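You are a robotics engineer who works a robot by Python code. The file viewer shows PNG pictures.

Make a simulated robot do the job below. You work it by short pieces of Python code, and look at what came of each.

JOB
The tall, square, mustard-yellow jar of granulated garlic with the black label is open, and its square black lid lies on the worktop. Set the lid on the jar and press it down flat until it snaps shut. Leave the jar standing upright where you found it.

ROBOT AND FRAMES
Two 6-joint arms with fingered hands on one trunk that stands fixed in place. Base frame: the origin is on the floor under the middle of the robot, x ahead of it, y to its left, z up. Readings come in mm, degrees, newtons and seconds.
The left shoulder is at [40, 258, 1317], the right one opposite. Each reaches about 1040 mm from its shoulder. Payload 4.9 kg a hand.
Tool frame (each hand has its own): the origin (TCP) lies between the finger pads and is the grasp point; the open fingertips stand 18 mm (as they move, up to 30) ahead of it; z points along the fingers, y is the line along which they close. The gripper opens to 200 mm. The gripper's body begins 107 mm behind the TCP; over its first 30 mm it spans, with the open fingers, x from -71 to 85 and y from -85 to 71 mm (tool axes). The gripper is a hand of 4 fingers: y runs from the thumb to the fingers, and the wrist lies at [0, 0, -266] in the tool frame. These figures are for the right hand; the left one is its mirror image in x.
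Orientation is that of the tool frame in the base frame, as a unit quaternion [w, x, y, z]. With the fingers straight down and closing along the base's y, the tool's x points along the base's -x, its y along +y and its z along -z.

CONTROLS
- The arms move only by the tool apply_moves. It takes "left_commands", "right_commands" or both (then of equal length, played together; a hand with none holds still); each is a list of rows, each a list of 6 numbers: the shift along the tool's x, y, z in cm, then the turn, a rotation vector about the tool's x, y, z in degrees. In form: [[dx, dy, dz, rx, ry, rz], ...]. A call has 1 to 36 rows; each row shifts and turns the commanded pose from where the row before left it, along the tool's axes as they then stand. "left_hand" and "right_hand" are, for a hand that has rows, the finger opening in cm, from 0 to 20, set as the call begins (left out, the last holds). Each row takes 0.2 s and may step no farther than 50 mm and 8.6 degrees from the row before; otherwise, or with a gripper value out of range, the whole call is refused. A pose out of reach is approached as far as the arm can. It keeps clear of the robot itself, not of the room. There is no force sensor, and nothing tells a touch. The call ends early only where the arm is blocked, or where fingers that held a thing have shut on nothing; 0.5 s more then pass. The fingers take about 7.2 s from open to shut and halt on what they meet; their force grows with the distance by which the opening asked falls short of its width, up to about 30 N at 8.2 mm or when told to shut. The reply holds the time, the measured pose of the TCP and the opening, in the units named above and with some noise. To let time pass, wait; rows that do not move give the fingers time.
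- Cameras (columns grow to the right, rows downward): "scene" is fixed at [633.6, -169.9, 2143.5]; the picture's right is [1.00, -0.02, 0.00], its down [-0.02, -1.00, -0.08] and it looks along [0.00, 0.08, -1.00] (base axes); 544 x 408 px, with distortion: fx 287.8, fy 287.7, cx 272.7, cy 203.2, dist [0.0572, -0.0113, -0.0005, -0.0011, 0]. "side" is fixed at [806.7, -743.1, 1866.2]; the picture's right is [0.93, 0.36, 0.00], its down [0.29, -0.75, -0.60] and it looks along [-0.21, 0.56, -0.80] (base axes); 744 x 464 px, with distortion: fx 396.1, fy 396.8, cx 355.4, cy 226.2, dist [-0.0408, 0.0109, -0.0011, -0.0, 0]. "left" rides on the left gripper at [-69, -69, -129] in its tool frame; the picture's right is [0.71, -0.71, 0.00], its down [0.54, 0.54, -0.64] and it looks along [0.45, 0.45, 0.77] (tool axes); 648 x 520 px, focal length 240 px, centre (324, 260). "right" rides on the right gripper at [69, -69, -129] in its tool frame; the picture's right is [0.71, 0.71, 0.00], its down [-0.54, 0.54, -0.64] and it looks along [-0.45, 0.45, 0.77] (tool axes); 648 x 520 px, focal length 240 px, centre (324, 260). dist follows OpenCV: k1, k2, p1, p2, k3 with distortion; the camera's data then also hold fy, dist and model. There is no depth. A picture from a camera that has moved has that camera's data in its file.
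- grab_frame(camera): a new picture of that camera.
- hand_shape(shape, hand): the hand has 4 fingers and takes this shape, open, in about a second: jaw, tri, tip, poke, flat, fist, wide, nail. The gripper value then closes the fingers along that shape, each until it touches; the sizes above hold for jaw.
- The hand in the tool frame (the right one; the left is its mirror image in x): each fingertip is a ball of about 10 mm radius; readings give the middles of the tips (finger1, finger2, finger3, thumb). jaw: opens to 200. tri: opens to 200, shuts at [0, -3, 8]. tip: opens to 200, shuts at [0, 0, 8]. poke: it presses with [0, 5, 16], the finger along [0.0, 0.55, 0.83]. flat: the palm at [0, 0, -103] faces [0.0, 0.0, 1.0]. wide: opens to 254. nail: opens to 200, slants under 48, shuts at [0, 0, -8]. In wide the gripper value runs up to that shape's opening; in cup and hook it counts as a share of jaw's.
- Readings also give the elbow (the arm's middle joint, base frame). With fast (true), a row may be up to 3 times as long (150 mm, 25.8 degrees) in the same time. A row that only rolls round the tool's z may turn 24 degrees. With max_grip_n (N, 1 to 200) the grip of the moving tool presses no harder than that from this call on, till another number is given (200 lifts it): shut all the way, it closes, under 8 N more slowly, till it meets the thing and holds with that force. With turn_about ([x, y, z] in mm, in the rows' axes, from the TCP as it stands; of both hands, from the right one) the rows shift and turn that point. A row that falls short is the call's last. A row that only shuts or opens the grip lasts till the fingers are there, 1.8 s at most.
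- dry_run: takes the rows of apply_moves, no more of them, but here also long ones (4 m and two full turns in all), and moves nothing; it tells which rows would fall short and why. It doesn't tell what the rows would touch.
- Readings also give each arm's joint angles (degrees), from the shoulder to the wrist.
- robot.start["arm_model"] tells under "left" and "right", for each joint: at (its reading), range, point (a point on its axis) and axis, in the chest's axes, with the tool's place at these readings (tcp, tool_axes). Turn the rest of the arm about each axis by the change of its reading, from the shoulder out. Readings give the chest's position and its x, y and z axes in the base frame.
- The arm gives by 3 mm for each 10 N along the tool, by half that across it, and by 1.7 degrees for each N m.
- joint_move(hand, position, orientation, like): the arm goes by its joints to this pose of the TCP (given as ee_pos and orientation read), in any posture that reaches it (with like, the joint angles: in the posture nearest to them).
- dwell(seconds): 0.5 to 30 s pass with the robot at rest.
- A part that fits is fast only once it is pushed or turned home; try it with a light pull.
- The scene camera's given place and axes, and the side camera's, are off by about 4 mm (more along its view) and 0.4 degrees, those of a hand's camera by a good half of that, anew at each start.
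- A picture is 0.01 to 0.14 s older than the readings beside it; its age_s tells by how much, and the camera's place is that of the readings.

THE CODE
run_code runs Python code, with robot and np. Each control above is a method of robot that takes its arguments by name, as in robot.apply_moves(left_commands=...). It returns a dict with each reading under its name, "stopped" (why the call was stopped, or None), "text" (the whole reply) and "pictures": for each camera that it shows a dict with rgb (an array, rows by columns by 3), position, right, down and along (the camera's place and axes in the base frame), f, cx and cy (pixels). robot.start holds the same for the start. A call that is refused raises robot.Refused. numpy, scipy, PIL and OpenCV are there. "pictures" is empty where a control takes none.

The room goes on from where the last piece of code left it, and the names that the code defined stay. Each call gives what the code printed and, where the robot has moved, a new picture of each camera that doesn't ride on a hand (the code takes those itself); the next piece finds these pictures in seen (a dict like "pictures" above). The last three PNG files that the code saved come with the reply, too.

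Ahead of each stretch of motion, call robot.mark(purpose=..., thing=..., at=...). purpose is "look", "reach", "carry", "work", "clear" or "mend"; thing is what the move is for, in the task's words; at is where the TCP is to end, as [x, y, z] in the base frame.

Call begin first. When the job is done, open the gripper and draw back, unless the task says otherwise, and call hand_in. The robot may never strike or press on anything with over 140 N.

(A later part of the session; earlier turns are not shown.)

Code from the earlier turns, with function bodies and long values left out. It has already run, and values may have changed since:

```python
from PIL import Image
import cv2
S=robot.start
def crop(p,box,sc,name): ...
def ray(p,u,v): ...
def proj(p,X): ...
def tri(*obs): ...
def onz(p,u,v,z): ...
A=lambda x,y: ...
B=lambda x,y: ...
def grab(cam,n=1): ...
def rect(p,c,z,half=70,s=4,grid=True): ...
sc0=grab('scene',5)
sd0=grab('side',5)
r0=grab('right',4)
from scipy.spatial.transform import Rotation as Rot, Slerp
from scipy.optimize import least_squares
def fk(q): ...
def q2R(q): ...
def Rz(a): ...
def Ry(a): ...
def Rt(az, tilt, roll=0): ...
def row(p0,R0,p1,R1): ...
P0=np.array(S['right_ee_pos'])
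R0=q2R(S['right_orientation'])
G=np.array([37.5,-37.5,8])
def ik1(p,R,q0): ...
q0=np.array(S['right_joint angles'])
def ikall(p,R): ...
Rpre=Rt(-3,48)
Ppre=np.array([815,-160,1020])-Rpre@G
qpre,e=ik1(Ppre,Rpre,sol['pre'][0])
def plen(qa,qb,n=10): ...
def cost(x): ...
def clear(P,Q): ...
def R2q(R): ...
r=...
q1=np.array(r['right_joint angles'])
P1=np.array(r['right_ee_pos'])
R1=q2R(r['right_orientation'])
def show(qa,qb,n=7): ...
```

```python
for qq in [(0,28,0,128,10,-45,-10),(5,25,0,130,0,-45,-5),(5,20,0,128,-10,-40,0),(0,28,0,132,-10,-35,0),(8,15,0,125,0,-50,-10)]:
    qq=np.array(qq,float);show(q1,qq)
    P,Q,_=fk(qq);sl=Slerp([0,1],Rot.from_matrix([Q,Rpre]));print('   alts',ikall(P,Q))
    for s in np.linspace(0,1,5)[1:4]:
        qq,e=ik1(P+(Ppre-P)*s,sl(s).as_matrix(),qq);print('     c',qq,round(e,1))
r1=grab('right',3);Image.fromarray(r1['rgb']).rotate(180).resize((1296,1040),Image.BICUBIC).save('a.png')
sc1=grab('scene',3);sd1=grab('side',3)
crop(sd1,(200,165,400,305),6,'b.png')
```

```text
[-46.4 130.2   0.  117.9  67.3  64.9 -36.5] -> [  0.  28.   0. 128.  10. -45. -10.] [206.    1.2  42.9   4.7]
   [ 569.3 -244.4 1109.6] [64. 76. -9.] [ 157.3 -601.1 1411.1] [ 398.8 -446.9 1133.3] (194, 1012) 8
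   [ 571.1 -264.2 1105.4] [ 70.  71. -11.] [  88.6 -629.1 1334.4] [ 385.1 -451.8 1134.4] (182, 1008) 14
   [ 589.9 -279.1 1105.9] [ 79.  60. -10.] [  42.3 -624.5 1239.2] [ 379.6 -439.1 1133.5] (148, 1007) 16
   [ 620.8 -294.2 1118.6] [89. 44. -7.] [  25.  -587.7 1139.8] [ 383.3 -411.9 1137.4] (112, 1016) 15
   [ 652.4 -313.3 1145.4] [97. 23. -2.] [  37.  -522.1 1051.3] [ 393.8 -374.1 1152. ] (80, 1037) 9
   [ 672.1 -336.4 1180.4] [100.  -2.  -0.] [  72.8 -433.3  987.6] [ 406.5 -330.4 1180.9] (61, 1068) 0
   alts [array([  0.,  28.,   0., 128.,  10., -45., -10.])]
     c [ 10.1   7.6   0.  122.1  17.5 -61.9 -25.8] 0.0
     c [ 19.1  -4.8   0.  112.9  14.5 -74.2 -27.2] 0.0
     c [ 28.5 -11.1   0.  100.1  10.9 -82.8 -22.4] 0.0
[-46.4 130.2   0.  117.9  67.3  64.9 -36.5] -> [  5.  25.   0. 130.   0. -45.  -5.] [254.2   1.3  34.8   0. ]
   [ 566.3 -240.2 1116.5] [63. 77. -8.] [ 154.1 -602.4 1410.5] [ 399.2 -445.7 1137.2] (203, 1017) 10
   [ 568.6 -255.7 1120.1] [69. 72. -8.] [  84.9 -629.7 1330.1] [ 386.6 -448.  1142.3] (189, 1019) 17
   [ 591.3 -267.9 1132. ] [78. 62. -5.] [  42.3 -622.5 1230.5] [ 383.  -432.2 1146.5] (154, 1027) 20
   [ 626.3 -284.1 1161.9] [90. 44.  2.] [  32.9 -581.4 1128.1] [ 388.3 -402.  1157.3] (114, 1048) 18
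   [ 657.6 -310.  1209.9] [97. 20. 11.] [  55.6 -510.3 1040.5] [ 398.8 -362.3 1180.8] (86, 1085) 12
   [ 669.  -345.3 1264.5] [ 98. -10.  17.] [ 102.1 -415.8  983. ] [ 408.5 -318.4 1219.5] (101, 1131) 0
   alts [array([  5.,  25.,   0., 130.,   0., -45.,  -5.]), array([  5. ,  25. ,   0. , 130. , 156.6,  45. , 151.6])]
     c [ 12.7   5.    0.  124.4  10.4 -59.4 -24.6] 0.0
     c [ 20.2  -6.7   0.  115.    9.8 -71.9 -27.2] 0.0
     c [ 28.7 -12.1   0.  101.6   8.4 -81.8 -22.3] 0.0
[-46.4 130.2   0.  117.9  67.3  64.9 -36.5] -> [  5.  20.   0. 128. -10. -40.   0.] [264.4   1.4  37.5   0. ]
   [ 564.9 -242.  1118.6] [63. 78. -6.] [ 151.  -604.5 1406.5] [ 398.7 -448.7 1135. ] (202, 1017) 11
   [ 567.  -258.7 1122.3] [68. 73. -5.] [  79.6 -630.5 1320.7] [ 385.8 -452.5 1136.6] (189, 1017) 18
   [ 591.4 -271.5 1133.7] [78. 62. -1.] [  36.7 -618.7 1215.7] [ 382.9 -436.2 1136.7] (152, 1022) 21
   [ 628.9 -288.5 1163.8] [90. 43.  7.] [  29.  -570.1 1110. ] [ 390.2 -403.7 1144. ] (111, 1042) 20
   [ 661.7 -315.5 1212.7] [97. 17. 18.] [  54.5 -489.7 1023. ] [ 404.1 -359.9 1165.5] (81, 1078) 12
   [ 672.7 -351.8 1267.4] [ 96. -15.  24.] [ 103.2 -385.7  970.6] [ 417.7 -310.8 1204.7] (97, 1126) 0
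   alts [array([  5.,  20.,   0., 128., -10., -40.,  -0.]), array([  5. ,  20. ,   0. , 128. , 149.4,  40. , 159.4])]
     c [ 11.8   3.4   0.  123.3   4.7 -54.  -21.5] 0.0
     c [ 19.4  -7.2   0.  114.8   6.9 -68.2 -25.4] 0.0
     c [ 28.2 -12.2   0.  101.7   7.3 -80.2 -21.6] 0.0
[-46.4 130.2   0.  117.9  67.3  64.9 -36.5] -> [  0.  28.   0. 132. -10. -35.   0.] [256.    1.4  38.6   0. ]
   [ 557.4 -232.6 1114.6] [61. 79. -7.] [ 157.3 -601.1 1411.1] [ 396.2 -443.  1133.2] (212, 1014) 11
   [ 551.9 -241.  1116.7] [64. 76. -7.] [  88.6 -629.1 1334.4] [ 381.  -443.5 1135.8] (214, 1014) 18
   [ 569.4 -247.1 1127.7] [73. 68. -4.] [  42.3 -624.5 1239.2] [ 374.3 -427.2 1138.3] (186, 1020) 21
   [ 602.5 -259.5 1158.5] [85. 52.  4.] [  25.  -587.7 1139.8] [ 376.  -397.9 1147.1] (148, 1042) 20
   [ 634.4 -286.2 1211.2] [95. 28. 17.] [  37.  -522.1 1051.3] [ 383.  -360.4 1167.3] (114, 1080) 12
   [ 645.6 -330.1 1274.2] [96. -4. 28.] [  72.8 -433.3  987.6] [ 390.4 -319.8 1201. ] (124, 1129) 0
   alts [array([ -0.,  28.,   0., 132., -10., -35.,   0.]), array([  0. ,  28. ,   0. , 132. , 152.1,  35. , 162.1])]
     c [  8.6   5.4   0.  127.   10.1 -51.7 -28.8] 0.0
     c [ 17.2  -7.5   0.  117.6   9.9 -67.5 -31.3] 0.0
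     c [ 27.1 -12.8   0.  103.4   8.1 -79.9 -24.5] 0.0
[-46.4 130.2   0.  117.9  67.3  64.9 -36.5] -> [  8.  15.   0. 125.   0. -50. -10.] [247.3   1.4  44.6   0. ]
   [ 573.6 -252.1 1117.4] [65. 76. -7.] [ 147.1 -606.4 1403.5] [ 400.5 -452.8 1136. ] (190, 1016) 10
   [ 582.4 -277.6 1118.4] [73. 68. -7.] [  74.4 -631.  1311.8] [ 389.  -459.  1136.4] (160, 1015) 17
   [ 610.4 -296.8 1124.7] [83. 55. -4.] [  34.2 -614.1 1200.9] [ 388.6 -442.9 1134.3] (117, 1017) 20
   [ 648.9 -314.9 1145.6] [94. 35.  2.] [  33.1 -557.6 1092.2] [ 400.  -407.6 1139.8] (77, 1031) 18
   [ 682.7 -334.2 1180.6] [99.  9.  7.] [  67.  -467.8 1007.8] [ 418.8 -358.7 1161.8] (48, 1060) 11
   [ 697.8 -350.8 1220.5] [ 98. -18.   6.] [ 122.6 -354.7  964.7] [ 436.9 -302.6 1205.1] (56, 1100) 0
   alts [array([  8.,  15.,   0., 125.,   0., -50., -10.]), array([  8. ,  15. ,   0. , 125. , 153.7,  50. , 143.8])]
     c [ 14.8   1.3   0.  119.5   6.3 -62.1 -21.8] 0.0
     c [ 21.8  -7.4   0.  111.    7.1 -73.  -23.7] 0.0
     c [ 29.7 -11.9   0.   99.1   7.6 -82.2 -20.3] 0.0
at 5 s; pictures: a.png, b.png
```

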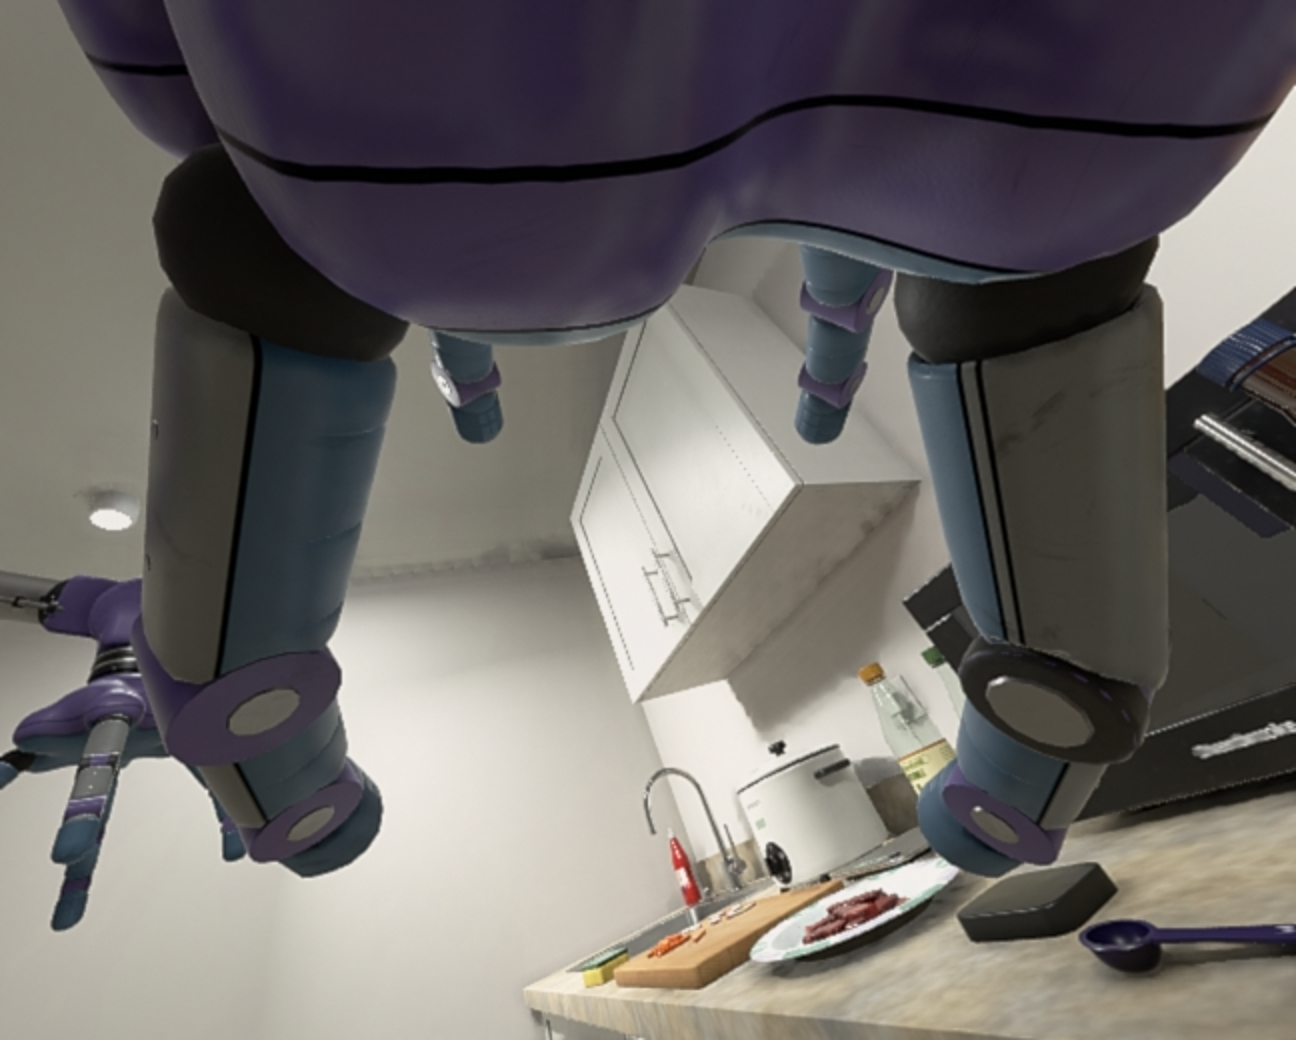

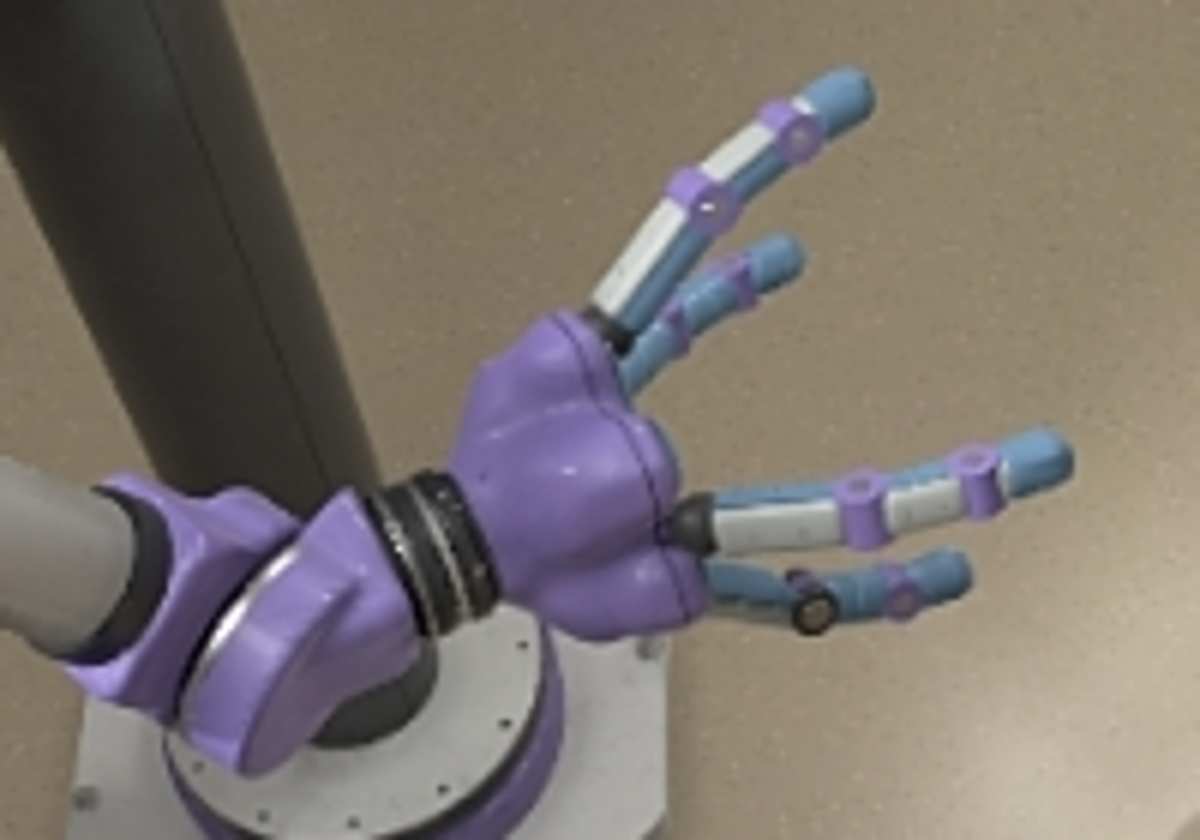

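```python
robot.mark(purpose='reach',thing='square black lid',at=[962,-139,971])
for qq in [(5,15,0,124,28,-58,-28),(0,28,0,128,35,-52,-28),(0,28,0,126,45,-78,-32)]:
    qq=np.array(qq,float);P,Q,_=fk(qq)
    cl=[clear(*fk(q1+(qq-q1)*s)[:2]) for s in np.linspace(0,1,13)];print(P,np.array(plen(q1,qq)),min(c[0] for c in cl),min(c[1] for c in cl))
    if min(c[0] for c in cl)<70: continue
    try:
        r=robot.joint_move(hand='right',position=P.tolist(),orientation=R2q(Q),like=qq.tolist());print(qq,r['text']);break
    except robot.Refused as e: print(qq,e)
```

```text
[ 693.4 -279.4 1124.6] [211.9   1.   71.9  16.5] 84 996
[  5.  15.   0. 124.  28. -58. -28.] it found no way there; nothing moved
[ 662.6 -280.3 1130.9] [163.6   0.9  54.9  14. ] 107 1003
[  0.  28.   0. 128.  35. -52. -28.] it found no way there; nothing moved
[ 632.7 -307.6 1022.3] [185.1   1.   37.4   5. ] 96 929
[  0.  28.   0. 126.  45. -78. -32.] it found no way there; nothing moved
at 5 s; pictures: scene, side
```

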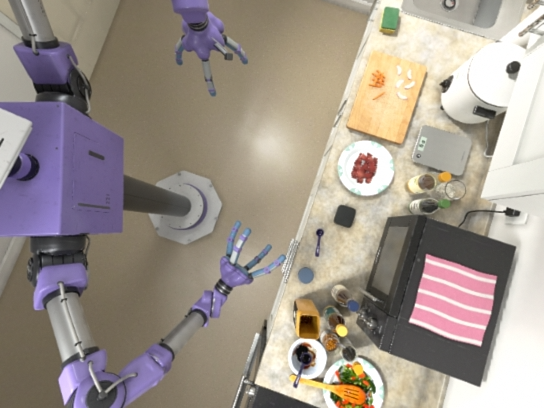

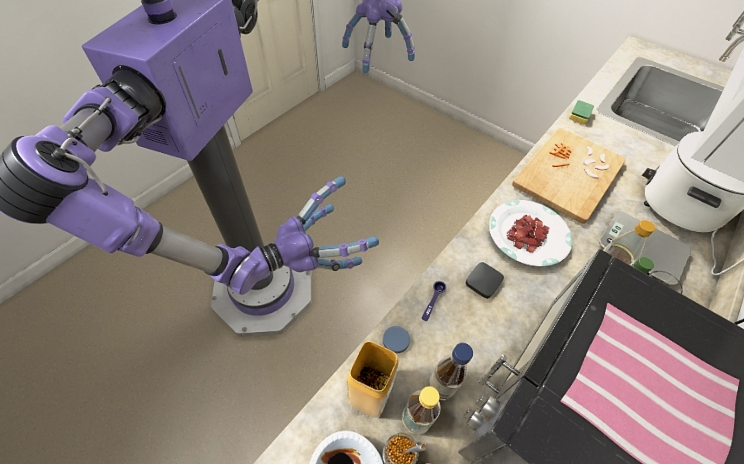

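```python
from scipy.interpolate import PchipInterpolator
def rows_from(poses,P,R):
    out=[]
    for p,Q in poses:
        out.append([float(a) for a in row(P,R,p,Q)]);P,R=np.array(p),Q
    return out
q1e,_=ik1(P1,R1,q1);print(q1e)
def jpath(way,n):
    W=np.array(way,float);s=np.r_[0,np.cumsum(np.linalg.norm(np.diff(W,axis=0),axis=1))]
    return PchipInterpolator(s,W)(np.linspace(0,s[-1],n+1)[1:])
def lin(Pa,Ra,Pb,Rb,n):
    sl=Slerp([0,1],Rot.from_matrix([Ra,Rb]));return [(Pa+(np.array(Pb)-Pa)*s,sl(s).as_matrix()) for s in np.linspace(0,1,n+1)[1:]]
qe=(3,20,0,124,30,-55,-28)
ways={'lin':[q1e,qe],
 'flat':[q1e,(-22,102,0,121,58,38,-34),(-22,78,0,122,50,15,-32),qe],
 'down':[q1e,(-18,100,0,121,58,38,-34),(-24,80,0,122,50,15,-32),qe]}
for k,w in ways.items():
  for n in (14,24):
    Qs=jpath(w,n);ps=[fk(q)[:2] for q in Qs];ps+=lin(*ps[-1],Ppre,Rpre,8)
    rows=rows_from(ps,P1,R1);a=np.array(rows)
    print(k,n,np.linalg.norm(a[:,:3],axis=1).max().round(1),np.linalg.norm(a[:,3:],axis=1).max().round(1),robot.dry_run(right_commands=rows)['text'].split('\n')[0][:500])
```

```text
[-46.4 130.2   0.  117.8  67.3  64.8 -36.6]
lin 14 2.6 4.3 right hand would fall short: row 13, 14, 15, 16, 17, 18, 19, 20, 21, 22 (row 13: joint 2 at its end (1 is at the shoulder); short by 10.0 mm and 2.0 degrees; another posture of the arm reaches the last pose)
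lin 24 2.6 4.1 every row is in reach
flat 14 7.3 8.8 every row is in reach
flat 24 4.4 5.3 every row is in reach
down 14 9.7 10.9 right hand would fall short: row 6 (row 6: the arm can't take that pose from this posture; short by 74.0 mm and 7.0 degrees; another posture of the arm reaches the last pose)
down 24 6.1 6.7 right hand would fall short: row 14, 15, 16, 17, 18, 19, 20, 21, 22, 23, 24, 25, 26, 27, 28, 29, 30, 31, 32 (row 14: the arm can't take that pose from this posture; short by 4.0 mm and 1.0 degrees; another posture of the arm reaches the last pose)
at 5 s; pictures: scene, side
```

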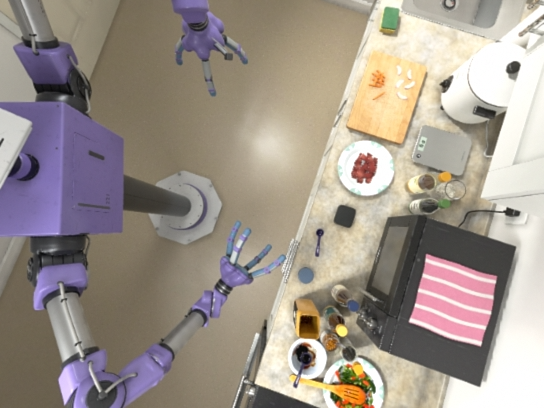

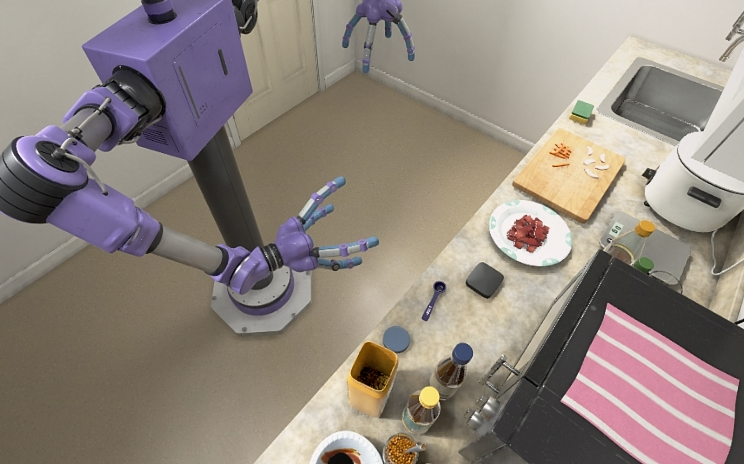

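```python
Rg=Rt(-19.5,57);Pg=np.array([940,-131,922])-Rg@G
Rj=Rt(-5,57);Pj=np.array([752,-512,1160])-Rj@G
Rv=Rt(-5,57);Pv=np.array([790,-260,1150])-Rv@G
cand={}
for dj in (0,3,5):
  for n in (18,22):
    w=[q1e,(-24-dj,102,0,121,58,36,-34),(-24+dj,78,0,122,50,12,-32),(2,18,0,123,30,-50,-28)]
    Qs=jpath(w,n);ps=[fk(q)[:2] for q in Qs];ps+=lin(*ps[-1],Ppre,Rpre,8)
    rows=rows_from(ps,P1,R1);a=np.array(rows);cl=np.array([clear(*p) for p in ps]);cand[dj,n]=ps
    ex=rows_from(ps+[(Pg,Rg),(Pv,Rv),(Pj,Rj),(np.array([752,-512,1150]),Rt(-5,0))],P1,R1)
    print(dj,n,np.linalg.norm(a[:,:3],axis=1).max().round(1),np.linalg.norm(a[:,:3],axis=1).sum().round(1),np.linalg.norm(a[:,3:],axis=1).max().round(1),cl.min(0),robot.dry_run(right_commands=ex)['text'].split('\n')[0][:500])
print(np.array([np.r_[p,clear(p,Q)] for p,Q in cand[3,22]]))
```

```text
0 18 4.9 63.3 6.2 [107 952] every row is in reach
0 22 4.0 63.4 5.1 [108 952] every row is in reach
3 18 3.0 45.5 4.5 [ 98 999] every row is in reach
3 22 2.5 45.6 4.3 [ 98 999] every row is in reach
5 18 2.5 40.7 4.3 [  93 1002] every row is in reach
5 22 2.5 40.7 4.3 [  93 1002] every row is in reach
[[ 586.8 -225.6 1132.1  206.  1029. ]
 [ 590.  -234.6 1151.3  209.  1044. ]
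 [ 592.3 -243.  1166.2  202.  1056. ]
 [ 594.1 -250.9 1176.1  190.  1063. ]
 [ 595.7 -258.6 1180.6  179.  1066. ]
 [ 597.1 -266.  1179.1  169.  1064. ]
 [ 598.3 -273.2 1171.7  159.  1058. ]
 [ 599.6 -279.9 1160.6  150.  1048. ]
 [ 601.4 -285.9 1148.2  142.  1037. ]
 [ 604.4 -291.1 1136.9  134.  1027. ]
 [ 608.9 -295.5 1128.4  127.  1020. ]
 [ 614.3 -299.  1121.   120.  1013. ]
 [ 620.3 -301.5 1114.4  114.  1008. ]
 [ 627.  -303.  1108.9  109.  1004. ]
 [ 634.2 -303.6 1104.5  104.  1001. ]
 [ 641.8 -303.1 1101.2  101.   999. ]
 [ 649.8 -301.7 1099.3   99.   999. ]
 [ 657.9 -299.2 1098.7   98.  1000. ]
 [ 666.1 -295.5 1099.5   99.  1003. ]
 [ 674.1 -290.7 1101.7  102.  1007. ]
 [ 682.  -284.6 1105.5  106.  1014. ]
 [ 689.4 -277.2 1110.9  112.  1022. ]
 [ 708.8 -262.7 1105.1  122.  1027. ]
 [ 728.2 -248.3 1099.4  133.  1022. ]
 [ 747.6 -233.8 1093.6  146.  1018. ]
 [ 766.9 -219.4 1087.8  160.  1013. ]
 [ 786.3 -204.9 1082.1  175.  1010. ]
 [ 805.7 -190.5 1076.3  190.  1007. ]
 [ 825.1 -176.  1070.5  206.  1004. ]
 [ 844.5 -161.5 1064.8  223.  1002. ]]
at 5 s; pictures: scene, side
```

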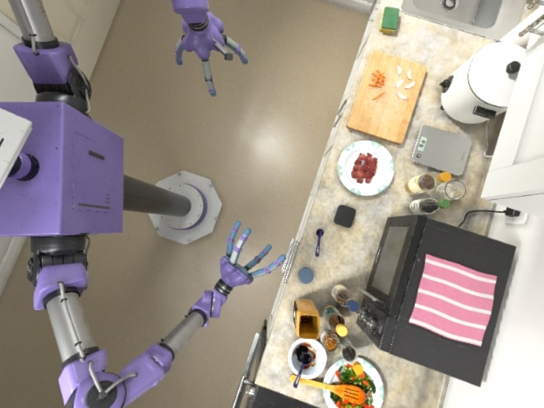

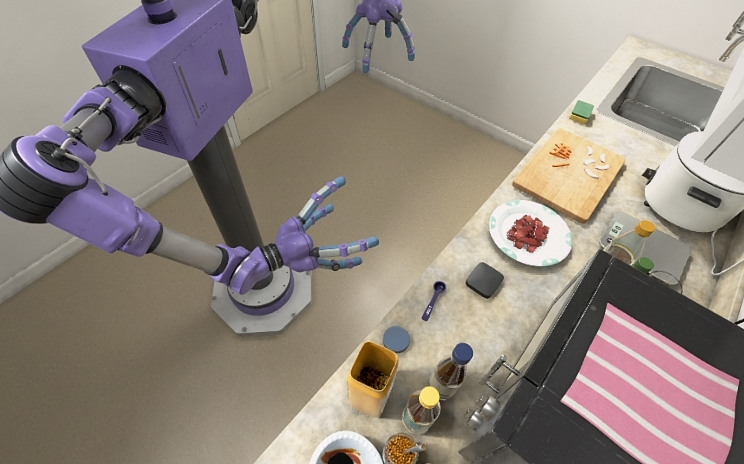

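```python
CP,CR=fk(np.array((-8,50,0,118,-72,38,80.)))[:2]
CR=Rot.from_matrix(CR).as_matrix()
def rep(r):
    global MP,MR,TP
    MP=np.array(r['right_ee_pos']);MR=q2R(r['right_orientation']);TP=np.array(r['right_fingertips'])
    print('t',r['t'],'stopped',r['stopped'],'pos',MP,'err',MP-CP,'rot err',np.degrees(Rot.from_matrix(MR@CR.T).as_rotvec()),'w',r['right_gripper_width'])
    print(' q',r['right_joint angles'],'tips',r['right_fingertips']);print(' low tips',MP+MR@TP[0],MP+MR@TP[3])
def go(ps,hand=None,**kw):
    global CP,CR,r
    ps=[(np.array(p,float),Rot.from_matrix(Q).as_matrix()) for p,Q in ps]
    rows=rows_from(ps,CP,CR)
    if hand is not None: kw['right_hand']=hand/10
    r=robot.apply_moves(right_commands=rows,**kw);CP,CR=ps[-1];rep(r)
    ex=[l for l in r['text'].split('\n') if not l.startswith(('t:','left_','right_','chest'))]
    if ex: print(ex)
robot.mark(purpose='reach',thing='square black lid',at=[962,-139,971])
go(cand[5,22],hand=156)
r2=grab('right',4);Image.fromarray(r2['rgb']).rotate(180).resize((1296,1040),Image.BICUBIC).save('a.png')
```

```text
t 11.6 stopped None pos [ 841.8 -160.9 1063.6] err [-2.7  0.6 -1.2] rot err [ 0.2  0.2 -0.1] w 153.4
 q [38.8, -13.8, 0.0, 83.5, 9.7, -89.1, -14.4] tips [[88.1, 0.7, 8.3], [0.3, 88.0, 7.8], [-88.0, -0.2, 7.7], [0.1, -87.4, 8.5]]
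 low tips [ 809.9  -96.1 1012.4] [ 803.3 -220.5 1011.9]
["right joints allow a turn about the tool's z of: [180.0, -150.0]"]
at 12 s; pictures: scene, side, a.png
```

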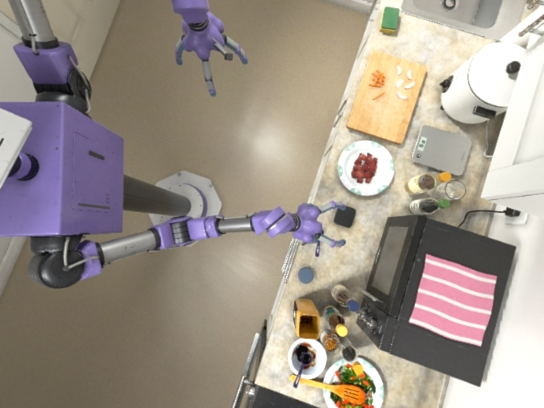

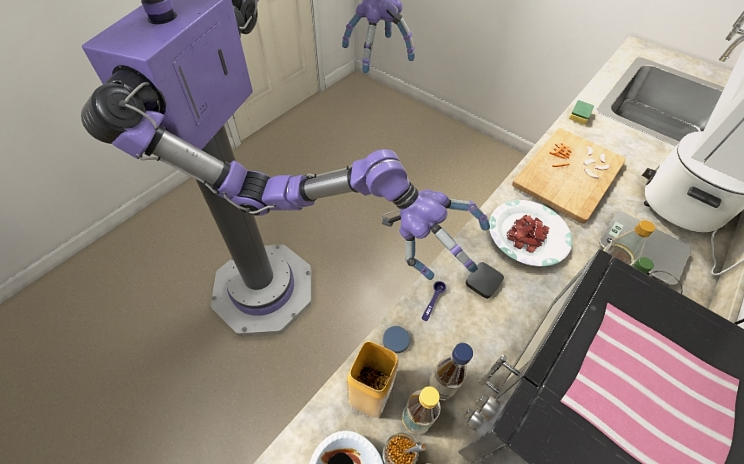

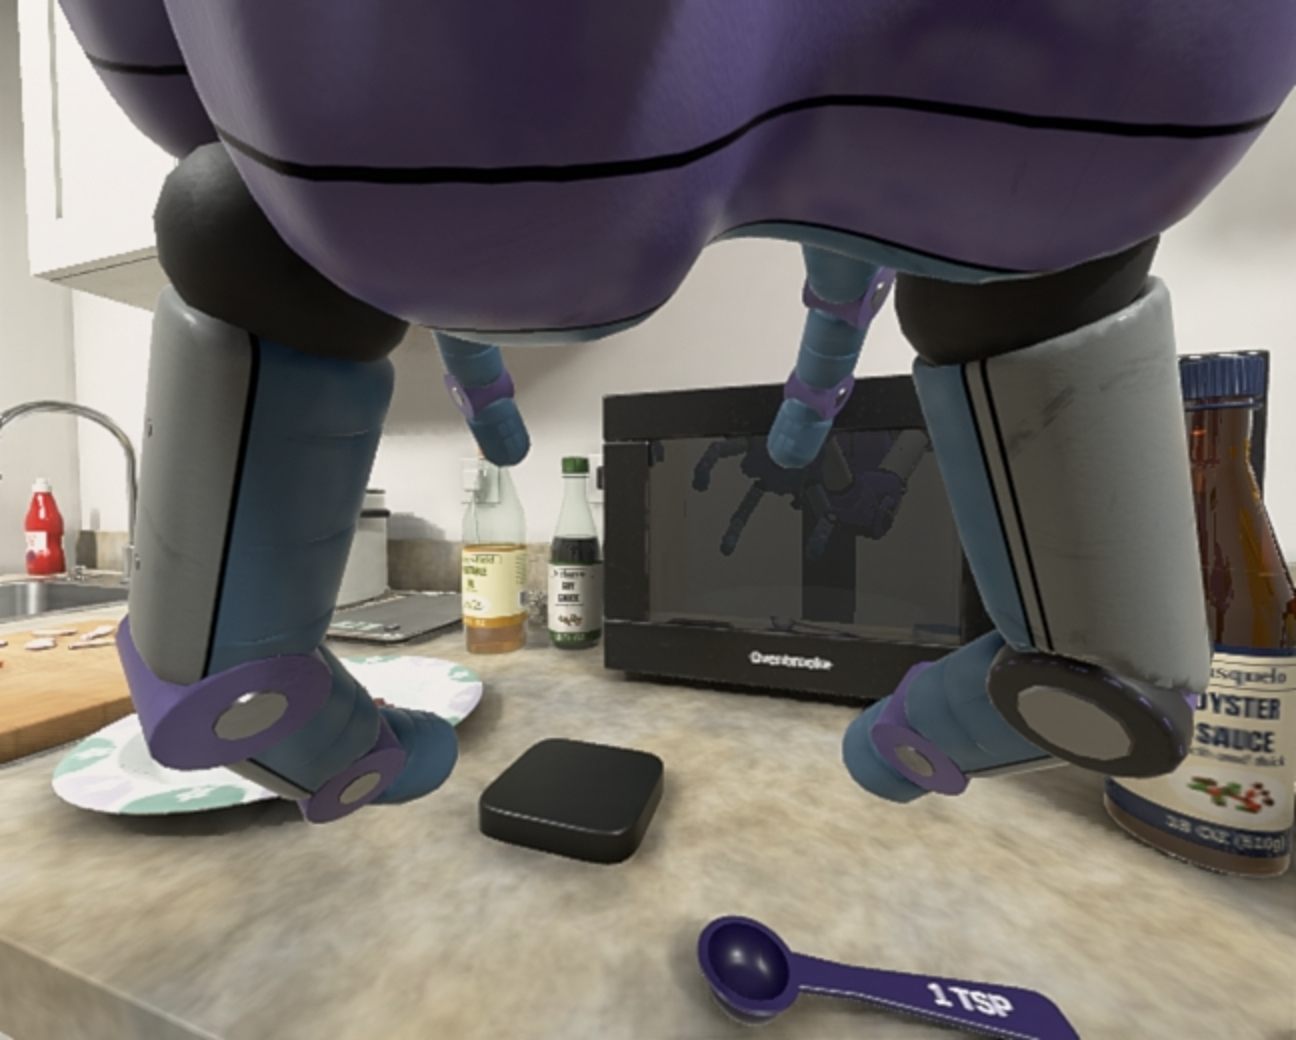

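```python
from scipy.spatial import ConvexHull
from scipy.ndimage import map_coordinates, gaussian_filter
def rr(a,b,rc,n=8):
    o=[]
    for k,(sx,sy) in enumerate([(1,1),(-1,1),(-1,-1),(1,-1)]):
        t=np.radians(90*k+np.linspace(0,90,n));o.append(np.c_[sx*(a/2-rc)+rc*np.cos(t),sy*(b/2-rc)+rc*np.sin(t)])
    return np.vstack(o)
def lidpts(c,R,a,b,h,rc,ch=1.2):
    # c: middle of the lid's lower edge plane
    L=[np.c_[rr(a,b,rc),np.zeros(32)],np.c_[rr(a,b,rc),np.full(32,h-ch)],np.c_[rr(a-2*ch,b-2*ch,rc-ch),np.full(32,h)]]
    return np.vstack(L)@R.T+c
def hull(p,X):
    uv=proj(p,X);H=ConvexHull(uv);return uv[H.vertices],H.equations
def edges(p,poly,rng=3,step=1.5,sign=1,minc=12,chan=None,closed=True):
    g=p['rgb'].astype(float).mean(2) if chan is None else chan
    P=np.vstack([poly,poly[:1]]) if closed else poly
    d=np.r_[0,np.cumsum(np.linalg.norm(np.diff(P,axis=0),axis=1))];out=[]
    f=lambda s:np.array([np.interp(s,d,P[:,0]),np.interp(s,d,P[:,1])])
    for s in np.arange(.3,d[-1]-.3,step):
        x=f(s);t=f(s+.3)-f(s-.3);n=np.array([t[1],-t[0]])/np.linalg.norm(t)
        k=np.arange(-rng,rng+.01,.1);v=map_coordinates(g,(x+k[:,None]*n).T[::-1],order=1)
        dv=sign*(v[12:]-v[:-12]);i=dv.argmax()
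        if dv[i]>minc and 0<i<len(dv)-1:
            lo,hi=max(0,i-10),min(len(dv),i+11);w=np.maximum(dv[lo:hi]-.4*dv[i],0)
            out.append(x+n*(k[6:-6][lo:hi]@w/w.sum()))
    return np.array(out)
def adj(p,x):
    q=dict(p);M=np.array([p['right'],p['down'],p['along']]).T
    q['position']=p['position']+M@x[:3];M=M@Rot.from_rotvec(np.radians(x[3:6])).as_matrix()
    q['right'],q['down'],q['along']=M.T;return q
def overlay(p,polys,pts=None,box=None,s=8,flip=True,m=14):
    al=np.vstack(polys)
    if box is None: box=(int(al[:,0].min()-m),int(al[:,1].min()-m),int(al[:,0].max()+m),int(al[:,1].max()+m))
    im=Image.fromarray(p['rgb']).crop(box);im=np.array(im.resize((im.width*s,im.height*s),Image.BICUBIC))
    T=lambda uv:((uv-box[:2]+.5)*s-.5).round().astype(np.int32)
    for q in polys: cv2.polylines(im,[T(q)],True,(0,255,255),1,cv2.LINE_AA)
    if pts is not None:
        for u in T(pts): cv2.circle(im,tuple(int(a) for a in u),2,(255,0,0),-1)
    return Image.fromarray(im[::-1,::-1] if flip else im)
def sheet(ims,name):
    W=sum(i.width for i in ims);H=max(i.height for i in ims);o=Image.new('RGB',(W,H));x=0
    for i in ims:o.paste(i,(x,0));x+=i.width
    o.save(name)
sph=np.array([[np.cos(a)*np.cos(b),np.sin(a)*np.cos(b),np.sin(b)] for a in np.linspace(0,6.28,30) for b in np.linspace(-1.57,1.57,15)])
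overlay(r2,[hull(r2,MP+MR@t+10*sph)[0] for t in TP],s=4,m=25).save('a.png')
M2=(MP.copy(),MR.copy(),TP.copy())
views=[(r2,0),(r1,0),(r0,0),(sd0,1),(sc0,2)]
xl=np.r_[938,-130,911,-19.5,76,86,17,11,np.zeros(18)]
SIG=np.r_[[1.5,1.5,2.5,.2,.2,.2],[3,3,6,.35,.35,.35],[3,3,6,.35,.35,.35]]
mod=lambda x:lidpts(x[:3],Rz(x[3]),*x[4:8])
cam=lambda p,k,x:adj(p,x[8+6*k:14+6*k])
def fitlid(xl,rngs=(5,3,2)):
  for rng in rngs:
    E=[edges(p,hull(cam(p,k,xl),mod(xl))[0],rng) for p,k in views]
    def res(x):
        o=[]
        for (p,k),e in zip(views,E):
            eq=hull(cam(p,k,x),mod(x))[1];o.append((e@eq[:,:2].T+eq[:,2]).max(1)/.6)
        return np.r_[np.concatenate(o),x[8:]/SIG]
    s_=least_squares(res,xl,loss='soft_l1');xl=s_.x
  print(xl,np.sqrt(np.diag(np.linalg.inv(s_.jac.T@s_.jac)))[:8],np.std(s_.fun));return xl,E
xl,E=fitlid(xl)
sheet([overlay(p,[hull(cam(p,k,xl),mod(xl))[0]],e,s=5,flip=k==0,m=8) for (p,k),e in zip(views,E)],'b.png')
```

```text
[ 940.4 -126.6  909.6  -20.    77.4   86.6   14.7   16.4   -0.8    0.5   -1.8   -0.1    0.2   -0.     0.2    0.4   12.4   -0.1   -0.2    0.    -0.1   -0.3
   -2.8    0.1    0.    -0. ] [1.3 1.8 1.6 0.3 0.5 0.6 0.2 0.5] 0.28279571802163117
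at 12 s; pictures: a.png, b.png
```

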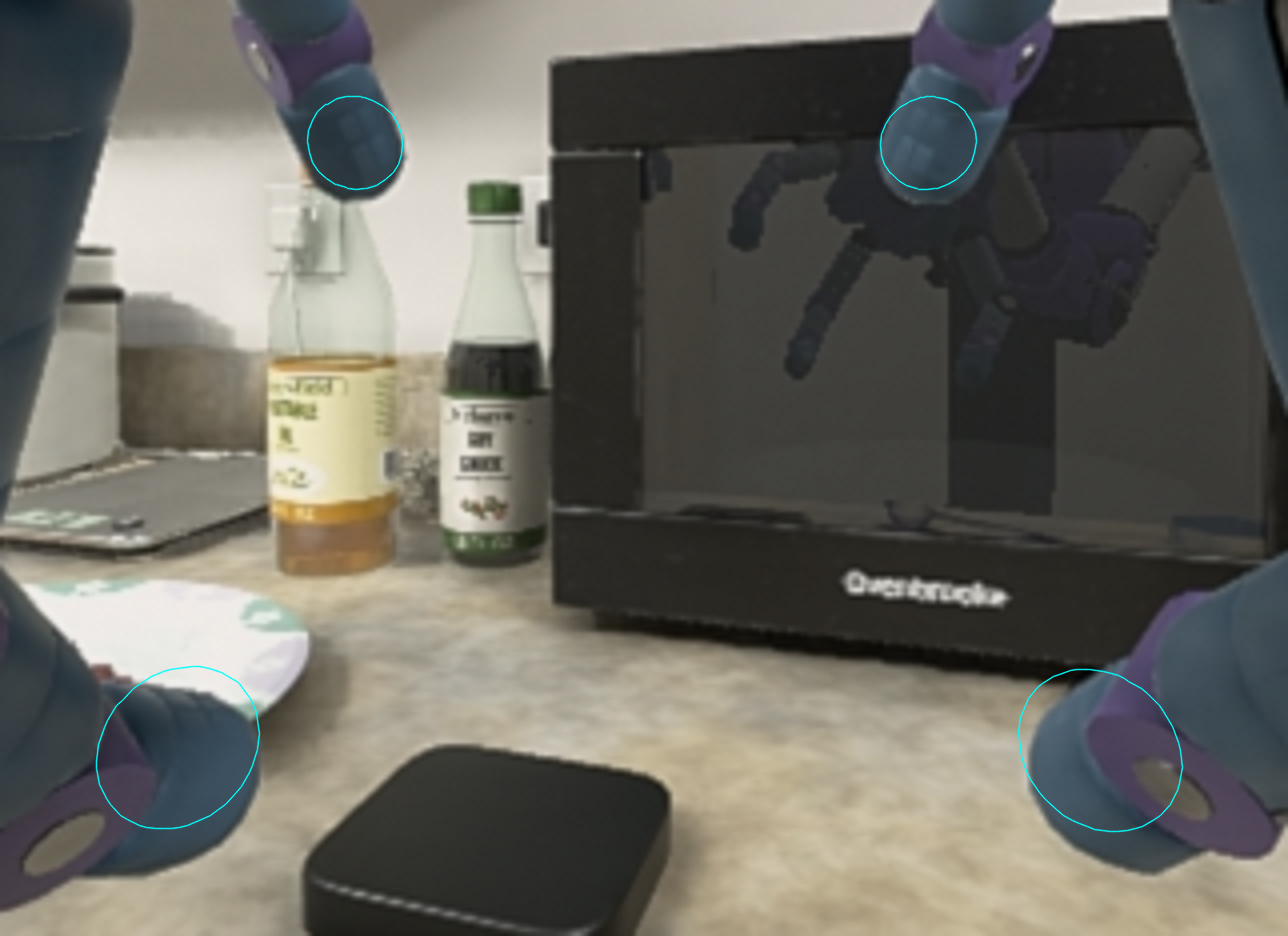

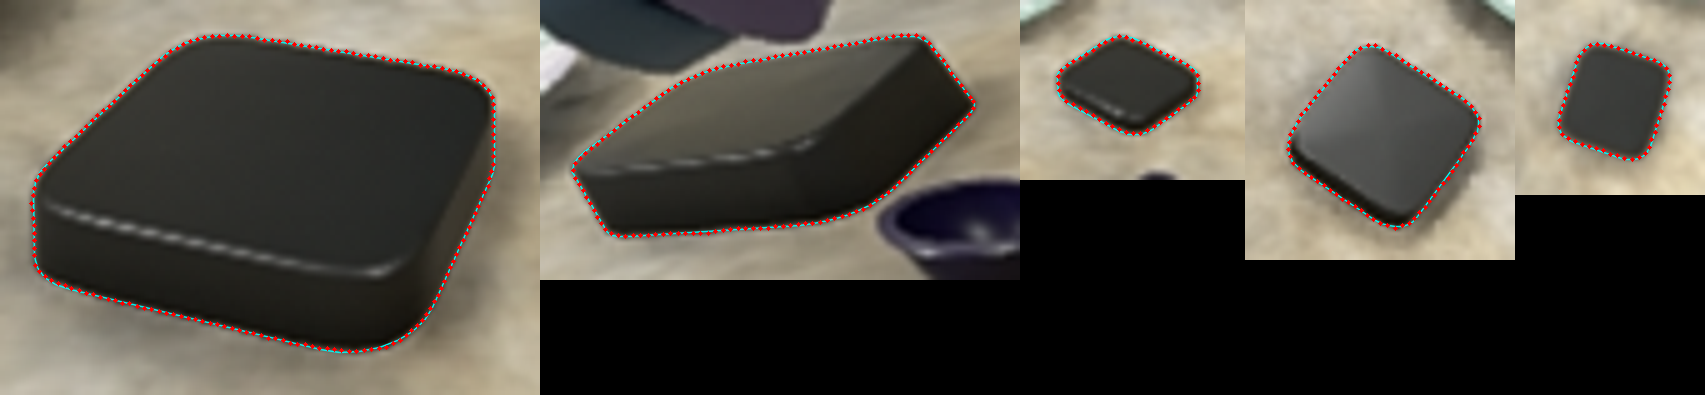

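```python
def totool(p,P,R):
    q=dict(p);q['position']=R.T@(p['position']-P)
    for k in ['right','down','along']:q[k]=R.T@p[k]
    return q
ct=totool(r2,M2[0],M2[1]);print({k:(np.array(ct[k])*(1 if k=='position' else 100)) for k in ['position','right','down','along']})
U=lambda x,y:(647-((x+.5)/2-.5),519-((y+.5)/2-.5))
for dy in (0,3):
  c=adj(ct,np.array([0,dy,0,0,0,0.]))
  for nm,xy,ax,val in [('f1 mid156',(251,713),1,-11),('f1 dist156',(360,787),1,-11),('f1 mid200',(262,706),1,-11),('f1 dist200',(311,822),1,-11),('th mid156',(1075,723),0,11),('th dist156',(913,760),0,11),('th mid200',(1028,708),0,11),('th dist200',(993,824),0,11),
      ('th ring low',(1150,776),0,11),('th ring out',(1193,735),0,11),('th ring in',(990,672),0,11),('f1 ring low',(190,769),1,-11),('f1 ring out',(148,735),1,-11),('f1 d low',(318,823),1,-11),('th d low',(950,795),0,11)]:
    o,d=ray(c,*U(*xy));print(dy,nm,o+d*(val-o[ax])/d[ax])
im=Image.fromarray(r2['rgb']).rotate(180);sheet([im.crop((50,300,240,420)).resize((950,600),Image.BICUBIC),im.crop((410,300,610,420)).resize((1000,600),Image.BICUBIC)],'a.png')
sd2=grab('side',4);sc2=grab('scene',4)
sheet([overlay(sd2,[hull(cam(sd2,1,xl),MP+MR@t+10*sph)[0] for t in TP],box=(370,180,500,290),s=8,flip=False),overlay(sc2,[hull(cam(sc2,2,xl),MP+MR@t+10*sph)[0] for t in TP],s=10,flip=False)],'b.png')
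```

```text
{'position': array([  71.2,  -70. , -129.9]), 'right': array([70.8, 70.6,  0.1]), 'down': array([-54. ,  54.3, -64.3]), 'along': array([-45.5,  45.4,  76.6])}
0 f1 mid156 [ 96.3 -11.  -55.6]
0 f1 dist156 [ 99.  -11.  -13.8]
0 f1 mid200 [ 94.8 -11.  -55.6]
0 f1 dist200 [108.4 -11.  -15.4]
0 th mid156 [ 11.  -98.6 -56.9]
0 th dist156 [ 11.  -92.  -16.1]
0 th mid200 [ 11.  -94.  -53.6]
0 th dist200 [  11.  -108.8  -16.2]
0 th ring low [  11.  -108.3  -56.3]
0 th ring out [  11.  -105.2  -67.5]
0 th ring in [ 11.  -87.1 -55.8]
0 f1 ring low [106.2 -11.  -52.7]
0 f1 ring out [104.  -11.  -63.8]
0 f1 d low [108.2 -11.  -13.1]
0 th d low [  11.  -101.   -14.3]
3 f1 mid156 [ 94.  -11.  -59.6]
3 f1 dist156 [ 96.6 -11.  -18.9]
3 f1 mid200 [ 92.5 -11.  -59.5]
3 f1 dist200 [105.8 -11.  -20.5]
3 th mid156 [ 11.  -96.2 -60.8]
3 th dist156 [ 11.  -89.8 -21.1]
3 th mid200 [ 11.  -91.8 -57.6]
3 th dist200 [  11.  -106.1  -21.2]
3 th ring low [  11.  -105.6  -60.2]
3 th ring out [  11.  -102.6  -71.1]
3 th ring in [ 11.  -85.  -59.7]
3 f1 ring low [103.6 -11.  -56.8]
3 f1 ring out [101.5 -11.  -67.5]
3 f1 d low [105.6 -11.  -18.3]
3 th d low [ 11.  -98.6 -19.3]
at 12 s; pictures: a.png, b.png
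```

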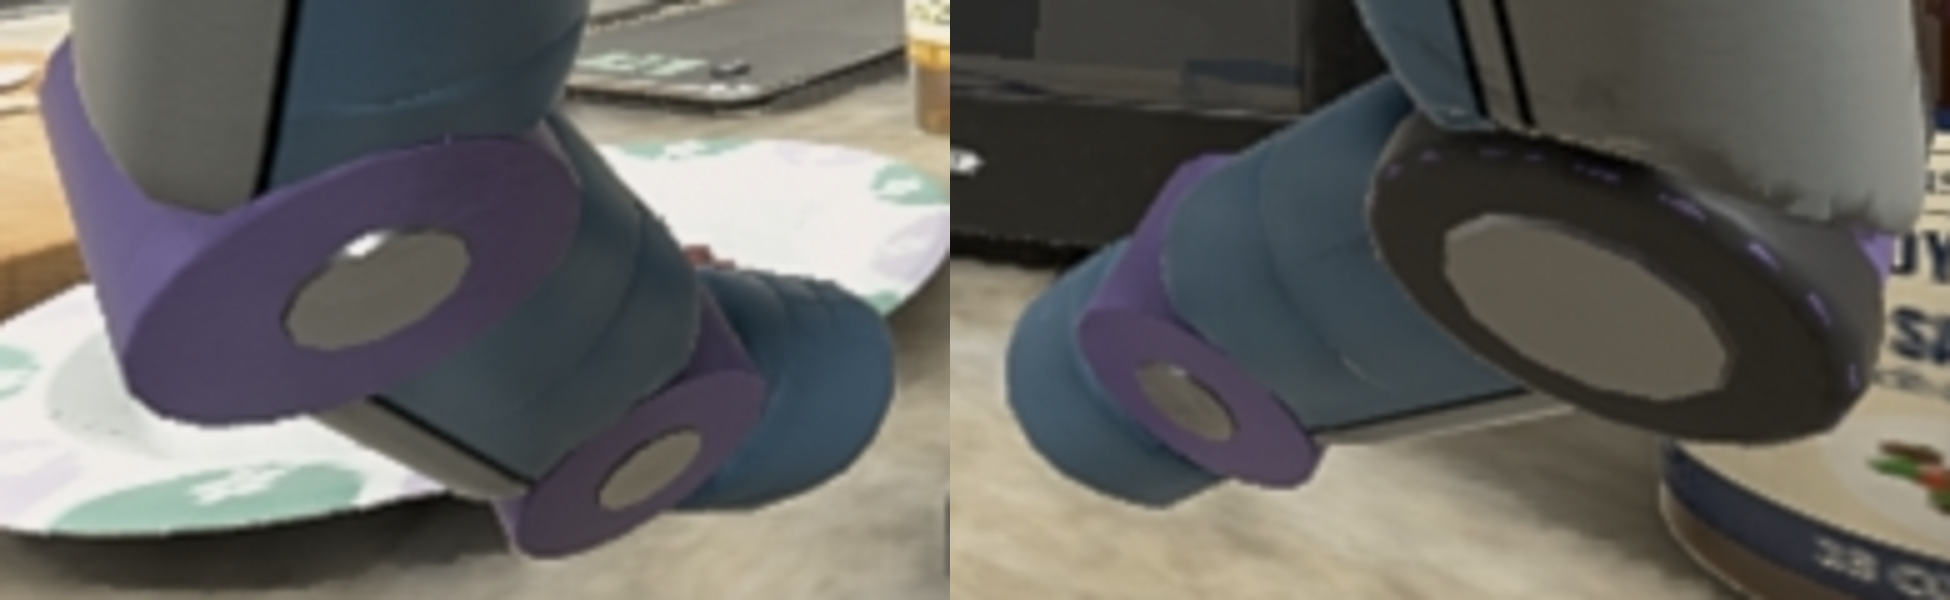

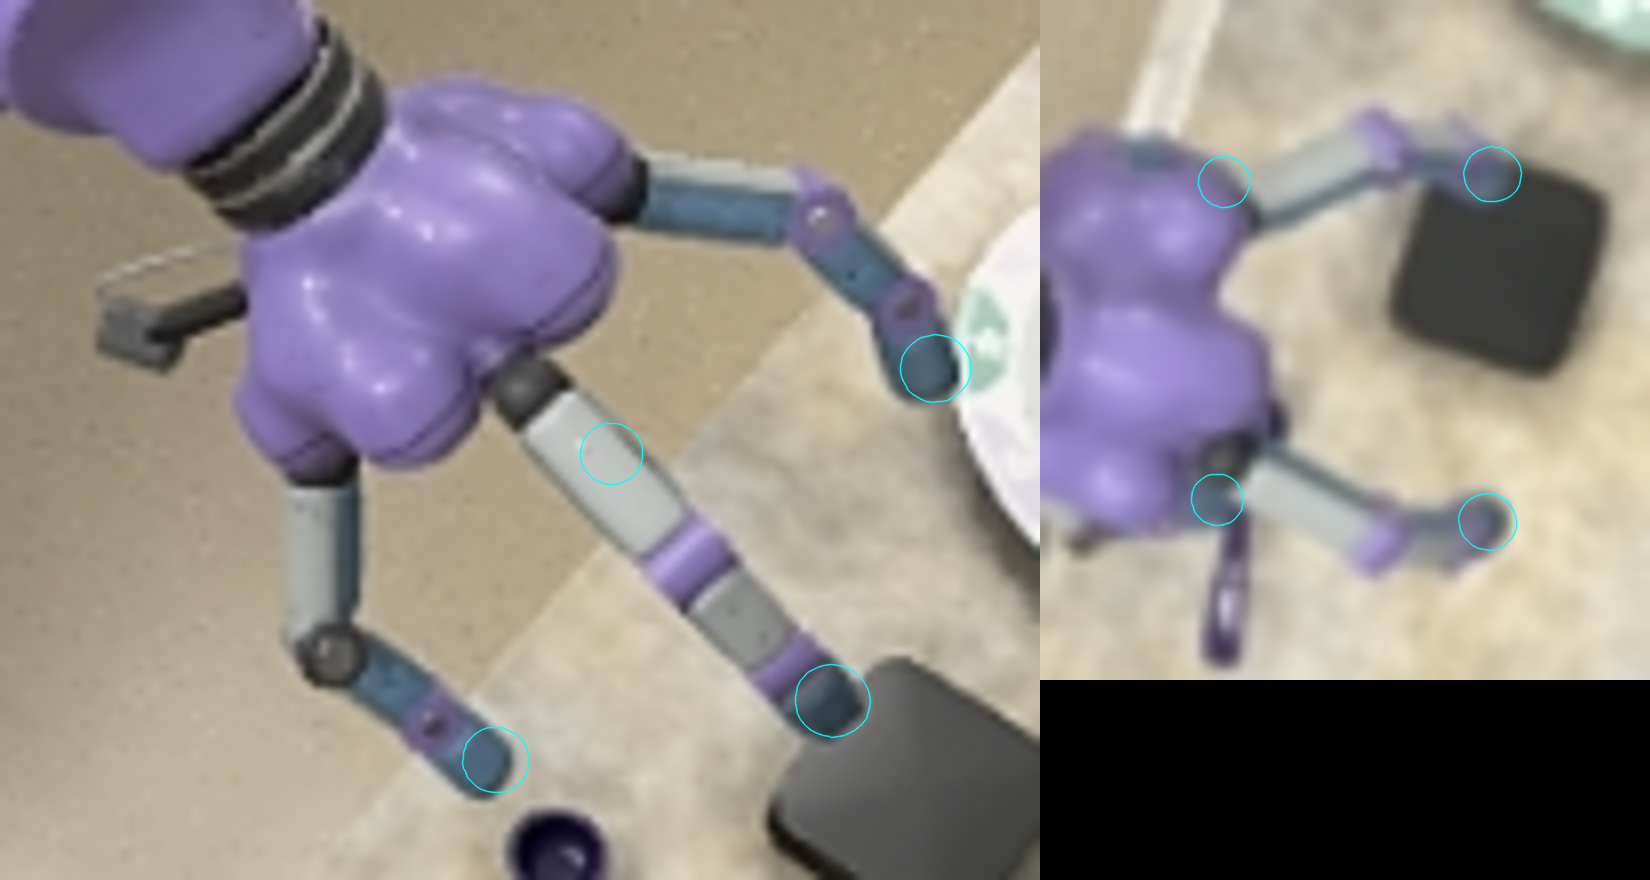

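```python
def grabm(n=5):
    rs=[robot.grab_frame(camera='right') for i in range(n)]
    ps=[q['pictures']['right'] for q in rs];p=dict(ps[-1]);p['rgb']=np.mean([q['rgb'] for q in ps],0).round().astype(np.uint8)
    for k in ['position','right','down','along']: p[k]=np.mean([q[k] for q in ps],0)
    return p,rs
p,rs=grabm(4);print(rs[0].keys());print(rs[0]['text'])
for q in rs: print(q.get('right_ee_pos'),q.get('right_orientation'),q['pictures']['right']['position'])
for pp,P,R in [(r0,P0,R0),(r1,P1,R1)]:
    print(totool(pp,P,R)['position'])
ims=[]
for d in ([0,3.3,0,0,0,0],):
    c=adj(ct,np.array(d,float))
    ims+=[overlay(c,[hull(c,t+10*sph)[0]],s=8 if i in(0,3) else 11,m=10) for i,t in enumerate(TP)]
sheet(ims,'a.png')
c=dict(c);c['rgb']=r0['rgb']
sheet([overlay(c,[hull(c,np.array(t)+10*sph)[0]],s=8 if i in(0,3) else 11,m=10) for i,t in enumerate(S['right_fingertips'])],'b.png')
```

```text
dict_keys(['stopped', 'text', 'taken', 'pictures'])
taken
None None [ 678.8 -151.2 1076.8]
None None [ 678.8 -151.2 1076.8]
None None [ 678.8 -151.2 1076.8]
None None [ 678.8 -151.2 1076.8]
[  70.   -71.1 -130. ]
[  70.8  -68.1 -130.3]
at 12 s; pictures: a.png
```

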